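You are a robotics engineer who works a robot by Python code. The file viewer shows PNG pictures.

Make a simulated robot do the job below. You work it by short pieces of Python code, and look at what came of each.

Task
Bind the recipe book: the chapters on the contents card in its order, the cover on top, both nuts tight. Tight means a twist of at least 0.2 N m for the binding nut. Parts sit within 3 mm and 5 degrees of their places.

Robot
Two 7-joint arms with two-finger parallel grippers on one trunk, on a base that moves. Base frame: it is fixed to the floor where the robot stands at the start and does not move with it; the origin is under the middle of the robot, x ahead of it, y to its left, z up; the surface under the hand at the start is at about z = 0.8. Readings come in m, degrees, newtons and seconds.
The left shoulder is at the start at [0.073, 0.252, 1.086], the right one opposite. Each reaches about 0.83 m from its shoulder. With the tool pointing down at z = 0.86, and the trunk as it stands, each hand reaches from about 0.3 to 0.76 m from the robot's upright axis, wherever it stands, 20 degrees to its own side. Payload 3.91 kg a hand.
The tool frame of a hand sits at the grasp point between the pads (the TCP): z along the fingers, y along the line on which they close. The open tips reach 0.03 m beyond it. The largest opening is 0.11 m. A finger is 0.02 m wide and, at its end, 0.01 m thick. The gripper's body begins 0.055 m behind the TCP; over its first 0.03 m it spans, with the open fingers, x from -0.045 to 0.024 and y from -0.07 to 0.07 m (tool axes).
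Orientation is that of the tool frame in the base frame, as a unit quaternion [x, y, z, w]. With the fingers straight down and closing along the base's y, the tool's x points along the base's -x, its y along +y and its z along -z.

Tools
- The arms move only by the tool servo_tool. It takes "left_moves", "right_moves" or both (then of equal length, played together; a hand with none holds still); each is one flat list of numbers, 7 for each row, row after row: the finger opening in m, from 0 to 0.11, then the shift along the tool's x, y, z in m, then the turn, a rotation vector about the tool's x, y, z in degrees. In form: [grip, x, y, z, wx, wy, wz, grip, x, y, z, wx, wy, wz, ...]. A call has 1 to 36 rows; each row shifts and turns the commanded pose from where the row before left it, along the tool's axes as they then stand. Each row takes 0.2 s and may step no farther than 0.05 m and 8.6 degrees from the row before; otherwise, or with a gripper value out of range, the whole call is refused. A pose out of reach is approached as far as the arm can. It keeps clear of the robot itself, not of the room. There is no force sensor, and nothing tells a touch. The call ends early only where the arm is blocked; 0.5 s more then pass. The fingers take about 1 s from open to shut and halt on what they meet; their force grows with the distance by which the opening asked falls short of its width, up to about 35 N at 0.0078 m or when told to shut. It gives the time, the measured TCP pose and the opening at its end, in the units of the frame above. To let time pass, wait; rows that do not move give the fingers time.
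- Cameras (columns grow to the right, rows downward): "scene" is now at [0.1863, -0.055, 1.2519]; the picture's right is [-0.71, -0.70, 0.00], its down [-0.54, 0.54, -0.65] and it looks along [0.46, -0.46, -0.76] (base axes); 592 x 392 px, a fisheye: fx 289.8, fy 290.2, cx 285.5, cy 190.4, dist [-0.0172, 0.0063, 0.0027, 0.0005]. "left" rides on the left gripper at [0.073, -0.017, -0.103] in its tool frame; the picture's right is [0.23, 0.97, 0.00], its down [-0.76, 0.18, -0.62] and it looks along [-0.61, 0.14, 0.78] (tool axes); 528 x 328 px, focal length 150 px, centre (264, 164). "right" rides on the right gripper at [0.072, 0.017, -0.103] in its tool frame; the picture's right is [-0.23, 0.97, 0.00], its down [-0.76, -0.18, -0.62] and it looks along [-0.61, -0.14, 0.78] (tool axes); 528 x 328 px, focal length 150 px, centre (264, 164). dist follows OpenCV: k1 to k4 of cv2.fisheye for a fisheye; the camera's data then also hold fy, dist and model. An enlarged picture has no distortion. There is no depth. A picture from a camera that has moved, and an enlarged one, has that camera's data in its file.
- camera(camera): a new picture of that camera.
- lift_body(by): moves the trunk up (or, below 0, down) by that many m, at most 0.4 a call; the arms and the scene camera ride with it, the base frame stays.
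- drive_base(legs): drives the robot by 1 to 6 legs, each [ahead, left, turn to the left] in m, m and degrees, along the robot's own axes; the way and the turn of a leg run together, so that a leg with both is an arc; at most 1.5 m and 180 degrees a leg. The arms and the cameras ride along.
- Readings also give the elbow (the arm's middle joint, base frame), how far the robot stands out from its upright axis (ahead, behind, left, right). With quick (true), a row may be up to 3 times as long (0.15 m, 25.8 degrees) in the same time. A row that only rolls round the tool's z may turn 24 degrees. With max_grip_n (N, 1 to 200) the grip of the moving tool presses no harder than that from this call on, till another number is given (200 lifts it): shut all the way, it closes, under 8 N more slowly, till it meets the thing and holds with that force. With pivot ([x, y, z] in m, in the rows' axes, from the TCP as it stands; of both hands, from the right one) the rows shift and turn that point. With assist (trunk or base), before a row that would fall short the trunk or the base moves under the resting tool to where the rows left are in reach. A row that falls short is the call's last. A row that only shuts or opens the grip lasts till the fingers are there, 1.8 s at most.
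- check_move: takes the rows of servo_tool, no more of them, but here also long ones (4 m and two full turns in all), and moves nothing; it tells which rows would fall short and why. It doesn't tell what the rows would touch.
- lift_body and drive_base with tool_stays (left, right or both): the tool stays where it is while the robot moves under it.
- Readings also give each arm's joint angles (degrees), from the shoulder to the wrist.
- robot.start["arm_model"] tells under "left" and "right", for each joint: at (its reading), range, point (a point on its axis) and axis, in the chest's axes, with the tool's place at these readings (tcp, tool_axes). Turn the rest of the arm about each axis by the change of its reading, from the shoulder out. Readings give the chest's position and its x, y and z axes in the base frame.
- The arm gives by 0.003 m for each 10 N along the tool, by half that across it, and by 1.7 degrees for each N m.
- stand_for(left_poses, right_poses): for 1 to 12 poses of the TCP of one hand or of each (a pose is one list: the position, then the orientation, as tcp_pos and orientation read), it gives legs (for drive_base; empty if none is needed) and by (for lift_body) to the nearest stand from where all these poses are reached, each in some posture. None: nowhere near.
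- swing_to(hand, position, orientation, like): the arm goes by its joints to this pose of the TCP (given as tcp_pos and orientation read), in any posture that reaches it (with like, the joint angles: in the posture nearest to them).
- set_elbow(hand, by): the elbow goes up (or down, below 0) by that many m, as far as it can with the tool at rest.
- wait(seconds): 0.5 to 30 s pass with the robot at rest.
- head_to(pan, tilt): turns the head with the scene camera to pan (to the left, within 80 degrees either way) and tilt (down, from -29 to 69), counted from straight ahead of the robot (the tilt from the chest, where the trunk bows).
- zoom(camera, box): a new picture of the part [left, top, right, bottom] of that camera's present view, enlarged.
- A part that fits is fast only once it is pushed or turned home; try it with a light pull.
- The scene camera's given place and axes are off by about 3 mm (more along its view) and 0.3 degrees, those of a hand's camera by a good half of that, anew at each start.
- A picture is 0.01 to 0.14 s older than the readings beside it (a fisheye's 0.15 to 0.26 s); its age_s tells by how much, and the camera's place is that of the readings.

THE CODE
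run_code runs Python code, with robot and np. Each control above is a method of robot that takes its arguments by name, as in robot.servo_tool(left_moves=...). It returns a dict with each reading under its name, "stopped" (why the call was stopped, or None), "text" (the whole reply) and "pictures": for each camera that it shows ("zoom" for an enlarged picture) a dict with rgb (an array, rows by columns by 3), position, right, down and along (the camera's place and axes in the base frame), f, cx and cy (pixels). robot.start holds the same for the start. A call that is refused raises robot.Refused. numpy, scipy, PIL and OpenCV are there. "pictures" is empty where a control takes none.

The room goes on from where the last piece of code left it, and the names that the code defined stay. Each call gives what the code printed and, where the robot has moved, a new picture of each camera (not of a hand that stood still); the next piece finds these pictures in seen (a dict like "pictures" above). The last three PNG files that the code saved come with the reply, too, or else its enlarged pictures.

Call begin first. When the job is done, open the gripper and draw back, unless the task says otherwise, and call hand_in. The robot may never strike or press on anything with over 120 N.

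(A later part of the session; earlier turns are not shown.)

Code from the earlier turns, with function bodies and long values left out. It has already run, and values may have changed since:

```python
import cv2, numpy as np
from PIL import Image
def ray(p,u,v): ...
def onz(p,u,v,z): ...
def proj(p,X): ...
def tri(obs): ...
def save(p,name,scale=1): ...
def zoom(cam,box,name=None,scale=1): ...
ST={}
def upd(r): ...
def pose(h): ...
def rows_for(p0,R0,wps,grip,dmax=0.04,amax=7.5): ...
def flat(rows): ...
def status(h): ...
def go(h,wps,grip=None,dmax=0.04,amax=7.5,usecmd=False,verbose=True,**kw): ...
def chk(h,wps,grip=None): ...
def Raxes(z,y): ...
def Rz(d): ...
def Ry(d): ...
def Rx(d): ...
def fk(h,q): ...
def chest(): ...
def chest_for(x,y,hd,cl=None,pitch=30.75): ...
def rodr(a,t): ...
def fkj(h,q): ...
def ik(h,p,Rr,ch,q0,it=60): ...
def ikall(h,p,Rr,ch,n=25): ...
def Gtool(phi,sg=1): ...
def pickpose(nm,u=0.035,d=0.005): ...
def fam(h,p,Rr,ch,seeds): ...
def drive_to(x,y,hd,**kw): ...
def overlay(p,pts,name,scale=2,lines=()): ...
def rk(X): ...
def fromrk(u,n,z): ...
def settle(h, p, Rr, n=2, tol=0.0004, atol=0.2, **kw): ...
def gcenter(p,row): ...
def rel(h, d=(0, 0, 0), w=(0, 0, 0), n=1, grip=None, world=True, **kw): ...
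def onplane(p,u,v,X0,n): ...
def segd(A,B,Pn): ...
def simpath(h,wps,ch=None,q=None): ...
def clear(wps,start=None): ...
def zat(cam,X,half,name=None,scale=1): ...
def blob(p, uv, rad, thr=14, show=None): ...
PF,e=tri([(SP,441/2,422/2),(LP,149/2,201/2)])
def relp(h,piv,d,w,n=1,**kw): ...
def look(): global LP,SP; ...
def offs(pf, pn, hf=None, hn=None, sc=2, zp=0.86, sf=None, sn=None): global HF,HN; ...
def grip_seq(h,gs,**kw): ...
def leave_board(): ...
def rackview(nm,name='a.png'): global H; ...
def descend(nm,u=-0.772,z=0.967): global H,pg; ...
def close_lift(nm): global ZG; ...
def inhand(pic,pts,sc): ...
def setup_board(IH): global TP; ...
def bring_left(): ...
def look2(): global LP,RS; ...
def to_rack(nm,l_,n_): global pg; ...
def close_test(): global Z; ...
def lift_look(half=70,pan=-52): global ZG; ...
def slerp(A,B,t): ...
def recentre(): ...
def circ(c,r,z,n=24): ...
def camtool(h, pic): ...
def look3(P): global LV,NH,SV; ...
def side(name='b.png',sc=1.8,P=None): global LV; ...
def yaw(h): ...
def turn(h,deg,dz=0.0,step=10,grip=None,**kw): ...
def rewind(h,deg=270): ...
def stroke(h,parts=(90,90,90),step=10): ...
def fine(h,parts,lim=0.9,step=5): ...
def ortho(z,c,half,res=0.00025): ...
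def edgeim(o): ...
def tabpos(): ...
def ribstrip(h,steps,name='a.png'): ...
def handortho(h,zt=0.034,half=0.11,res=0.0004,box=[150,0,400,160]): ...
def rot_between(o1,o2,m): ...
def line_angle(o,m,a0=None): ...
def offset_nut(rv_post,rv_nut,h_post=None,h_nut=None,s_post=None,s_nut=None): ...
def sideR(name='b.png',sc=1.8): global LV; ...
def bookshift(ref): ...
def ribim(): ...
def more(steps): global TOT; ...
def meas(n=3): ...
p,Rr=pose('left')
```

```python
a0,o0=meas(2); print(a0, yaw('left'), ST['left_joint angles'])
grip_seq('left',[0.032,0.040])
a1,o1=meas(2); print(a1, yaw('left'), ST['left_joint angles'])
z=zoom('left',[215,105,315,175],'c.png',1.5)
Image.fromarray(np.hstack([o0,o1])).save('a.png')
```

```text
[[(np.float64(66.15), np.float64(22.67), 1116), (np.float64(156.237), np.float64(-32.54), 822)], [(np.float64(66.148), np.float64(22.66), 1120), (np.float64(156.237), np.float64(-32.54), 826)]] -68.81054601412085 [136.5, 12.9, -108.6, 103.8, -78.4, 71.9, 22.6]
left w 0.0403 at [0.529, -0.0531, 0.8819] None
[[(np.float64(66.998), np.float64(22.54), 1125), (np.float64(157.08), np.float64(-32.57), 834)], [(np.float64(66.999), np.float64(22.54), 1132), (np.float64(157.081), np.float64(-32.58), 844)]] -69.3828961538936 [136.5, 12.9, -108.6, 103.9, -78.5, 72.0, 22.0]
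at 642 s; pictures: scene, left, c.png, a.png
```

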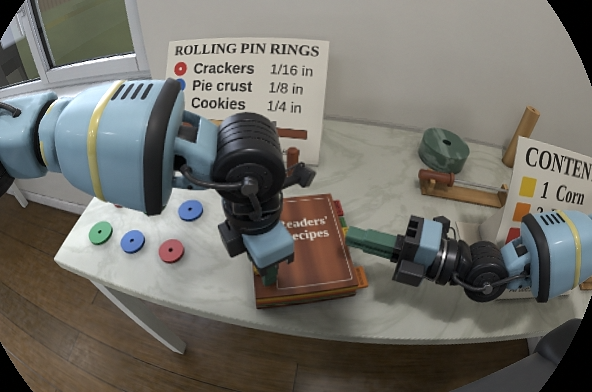

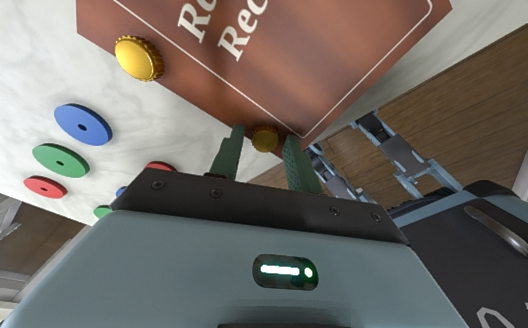

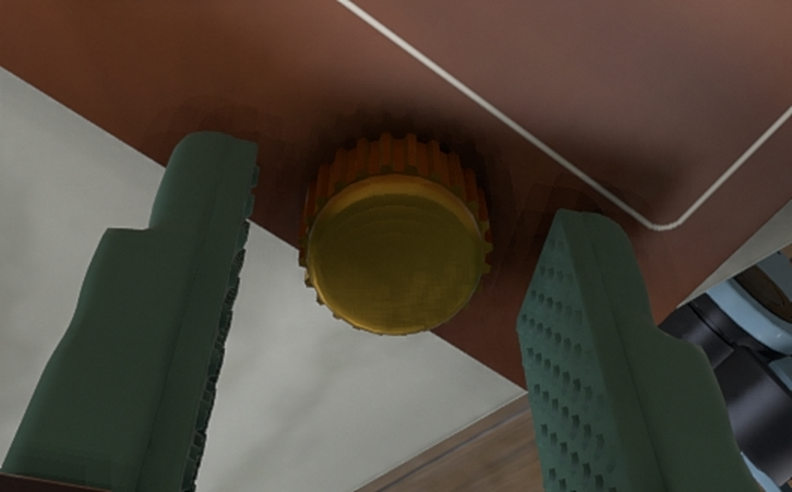

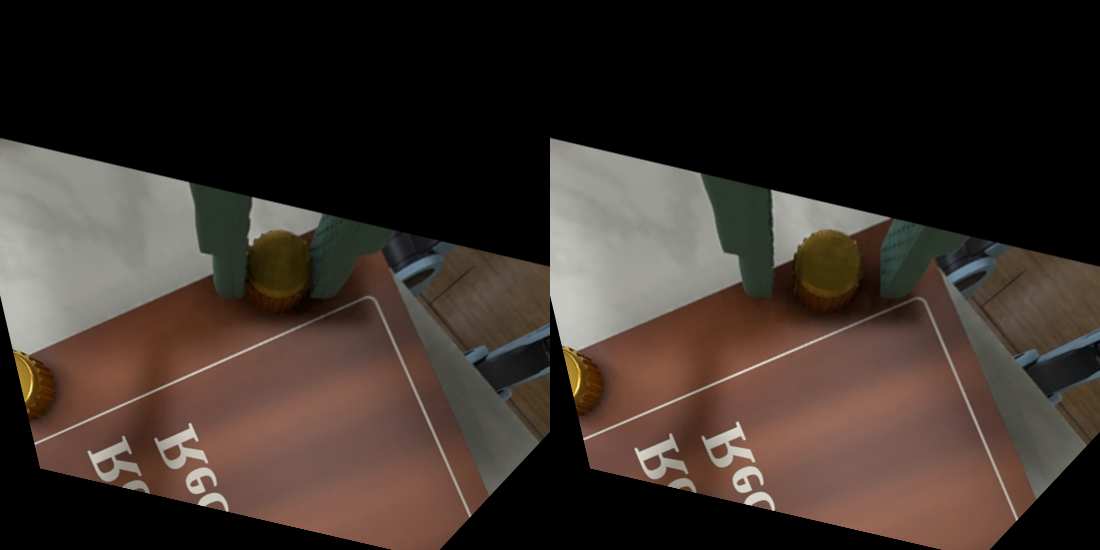

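```python
rel('left',[0,0,0.04],[0,0,0],world=True)
p,Rl=pose('left'); pr,Rr_=pose('right')
WL=[(np.array([0.53,-0.04,0.97]),Rl),(np.array([0.55,0.10,1.02]),Rl)]
WR=[(np.array([0.52,-0.21,1.02]),Rr_)]
chk('left',WL); chk('right',WR)
# side look at both nuts from the right camera
zat('right',np.array([0.529,-0.053,0.853]),18,'a.png',1.5)
zat('right',PF+[0,0,0.002],18,'b.png',1.5)
```

```text
left moved mm [-2.1  0.4 40.5] deg [0. 0. 0.] at [ 0.5269 -0.0527  0.9224] w 0.0403 stop None
every row is in reach
every row is in reach
at 643 s; pictures: scene, left, a.png, b.png
```

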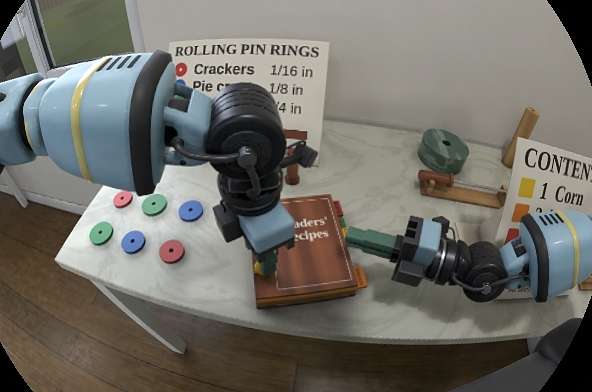

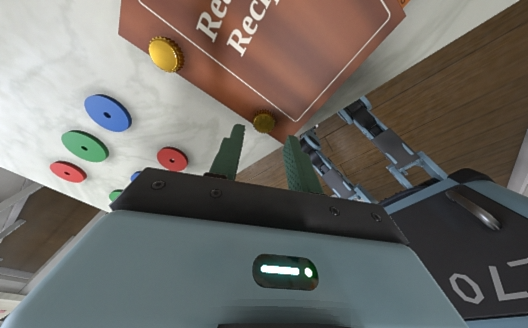

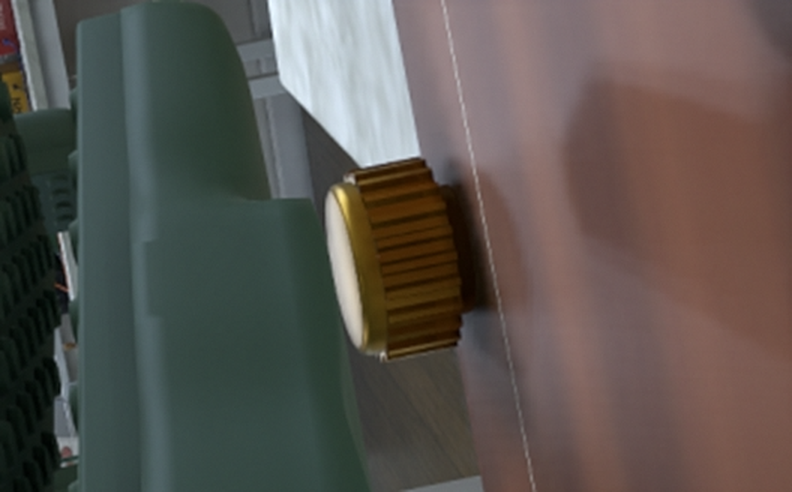

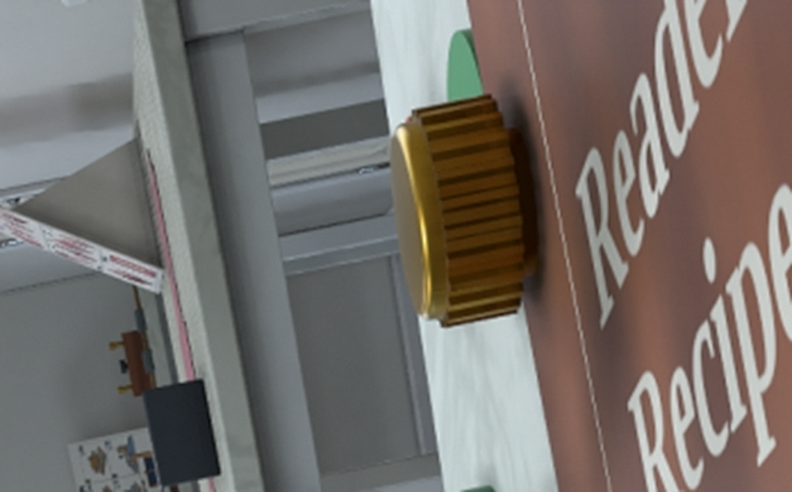

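```python
go('left',WL,dmax=0.03)
go('right',WR,dmax=0.025)
```

```text
err mm [ 0.2 -1.   1.8] deg [-0.03  0.16 -0.  ]
left tcp [0.5502 0.099  1.0218] z [-0.002 -0.006 -1.   ] y [-0.936 -0.352  0.004] w 0.0403 j [149.1, 39.2, -102.3, 111.9, -67.6, 87.5, 5.1] elb [0.4431, 0.3864, 1.2112]
err mm [1.1 1.5 0.9] deg [-0.07  0.03  0.02]
right tcp [ 0.5211 -0.2085  1.0209] z [ 0.582  0.804 -0.124] y [-0.016 -0.142 -0.99 ] w 0.0046 j [-22.1, 110.5, 39.3, 138.2, -71.3, -13.0, 65.2] elb [0.2352, -0.5923, 1.1493]
at 646 s; pictures: scene, right, left
```

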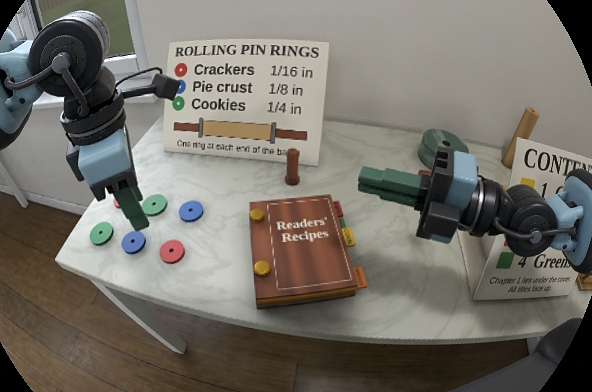

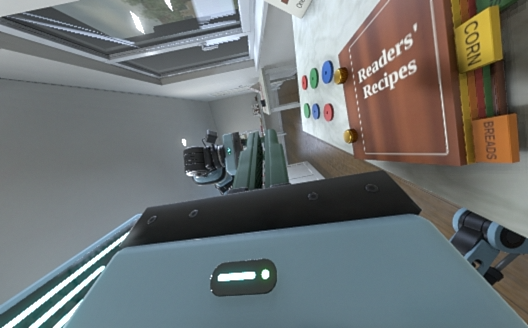

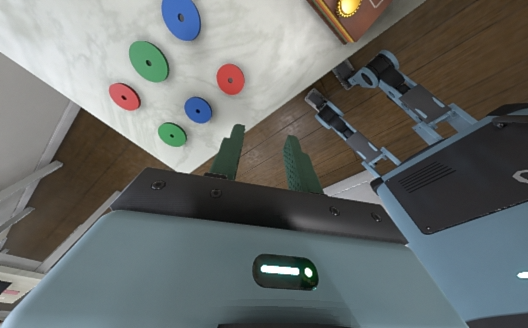

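```python
zoom('right',[330,0,528,180],'a.png',1.6)
WR2=[(np.array([0.49,-0.21,1.15]),Rr_)]
chk('right',WR2)
go('right',WR2,dmax=0.025)
grip_seq('right',[0.08,0.08]); grip_seq('left',[0.08,0.08])
zoom('scene',[225,180,395,320],'b.png',1.8)
s0=robot.start['pictures']['scene']; Image.fromarray(s0['rgb'].astype(np.uint8)).save('c.png')
```

```text
every row is in reach
err mm [-0.4 -2.9 -0.4] deg [-0.07  0.03  0.02]
right tcp [ 0.4896 -0.2129  1.1496] z [ 0.582  0.804 -0.124] y [-0.016 -0.142 -0.99 ] w 0.0046 j [13.6, 107.9, 31.8, 141.5, -50.1, 2.3, 67.3] elb [0.1726, -0.5942, 1.1898]
right w 0.0802 at [0.488, -0.2133, 1.1513] None
left w 0.0802 at [0.5501, 0.0987, 1.0218] None
at 650 s; pictures: scene, right, left, a.png, b.png, c.png
```

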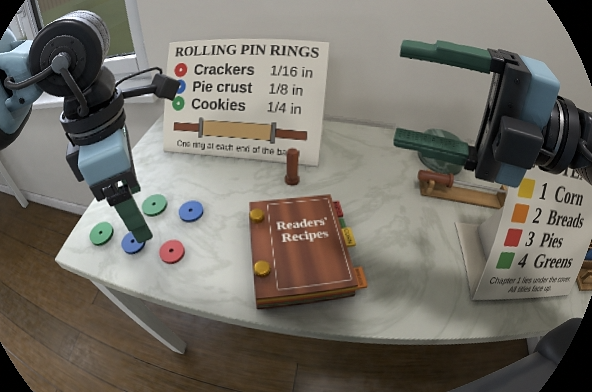

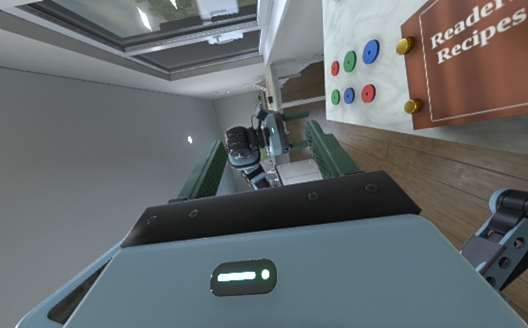

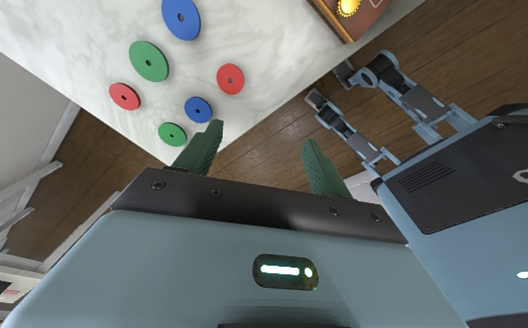

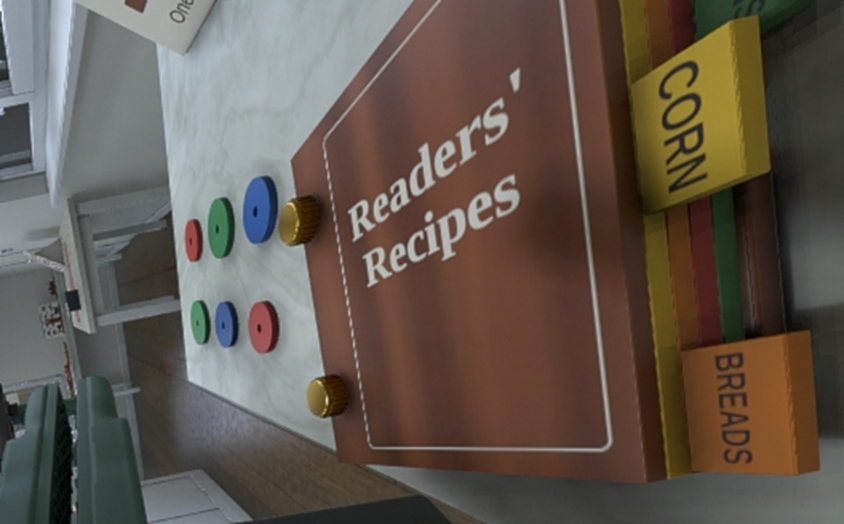

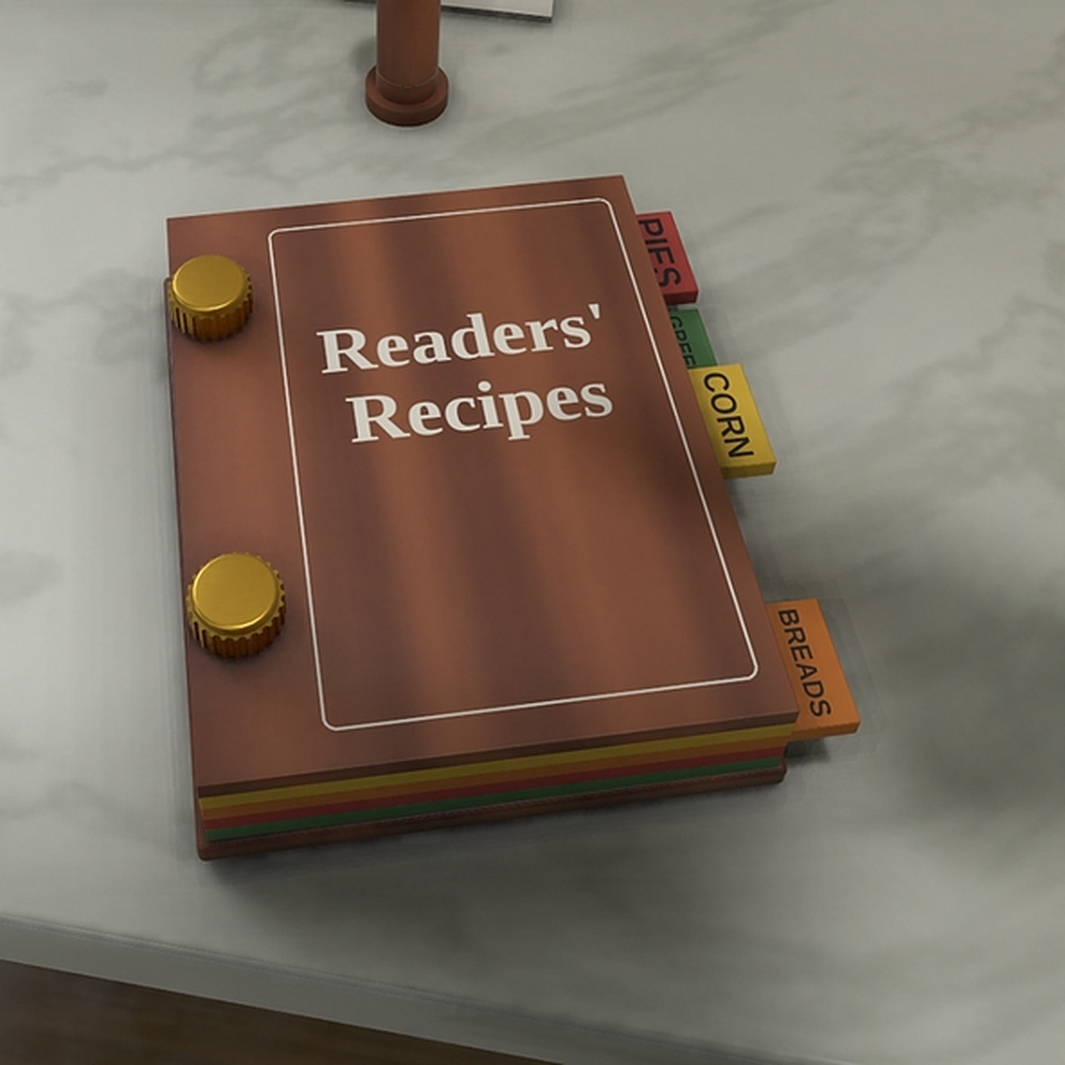

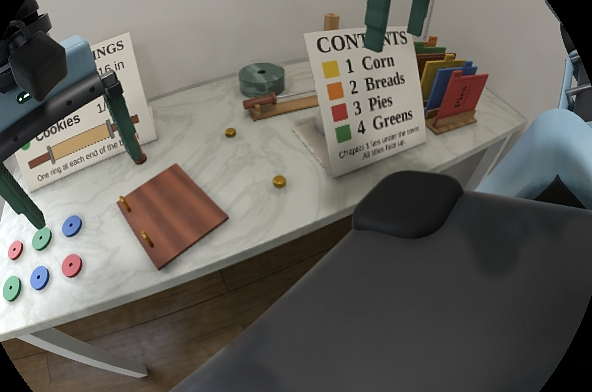

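```python
r=robot.head_to(pan=-42,tilt=45)
zoom('scene',[330,10,560,200],'a.png',1.2)
```

```text
at 651 s; pictures: scene, a.png
```

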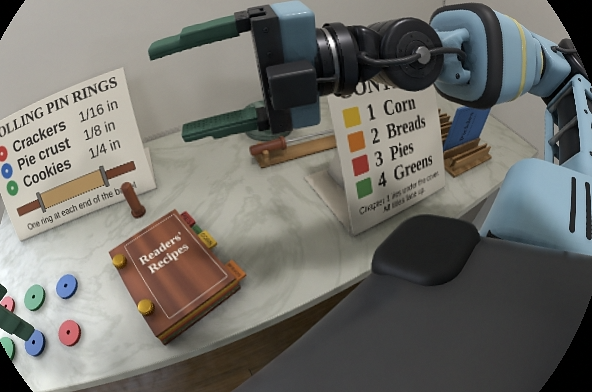

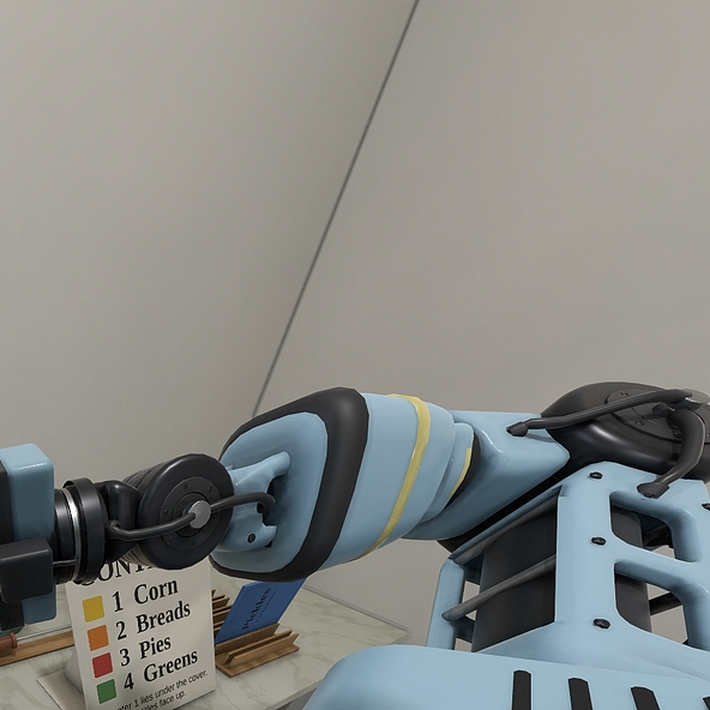

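Request:
hand_in()

```text
Handed in.
```

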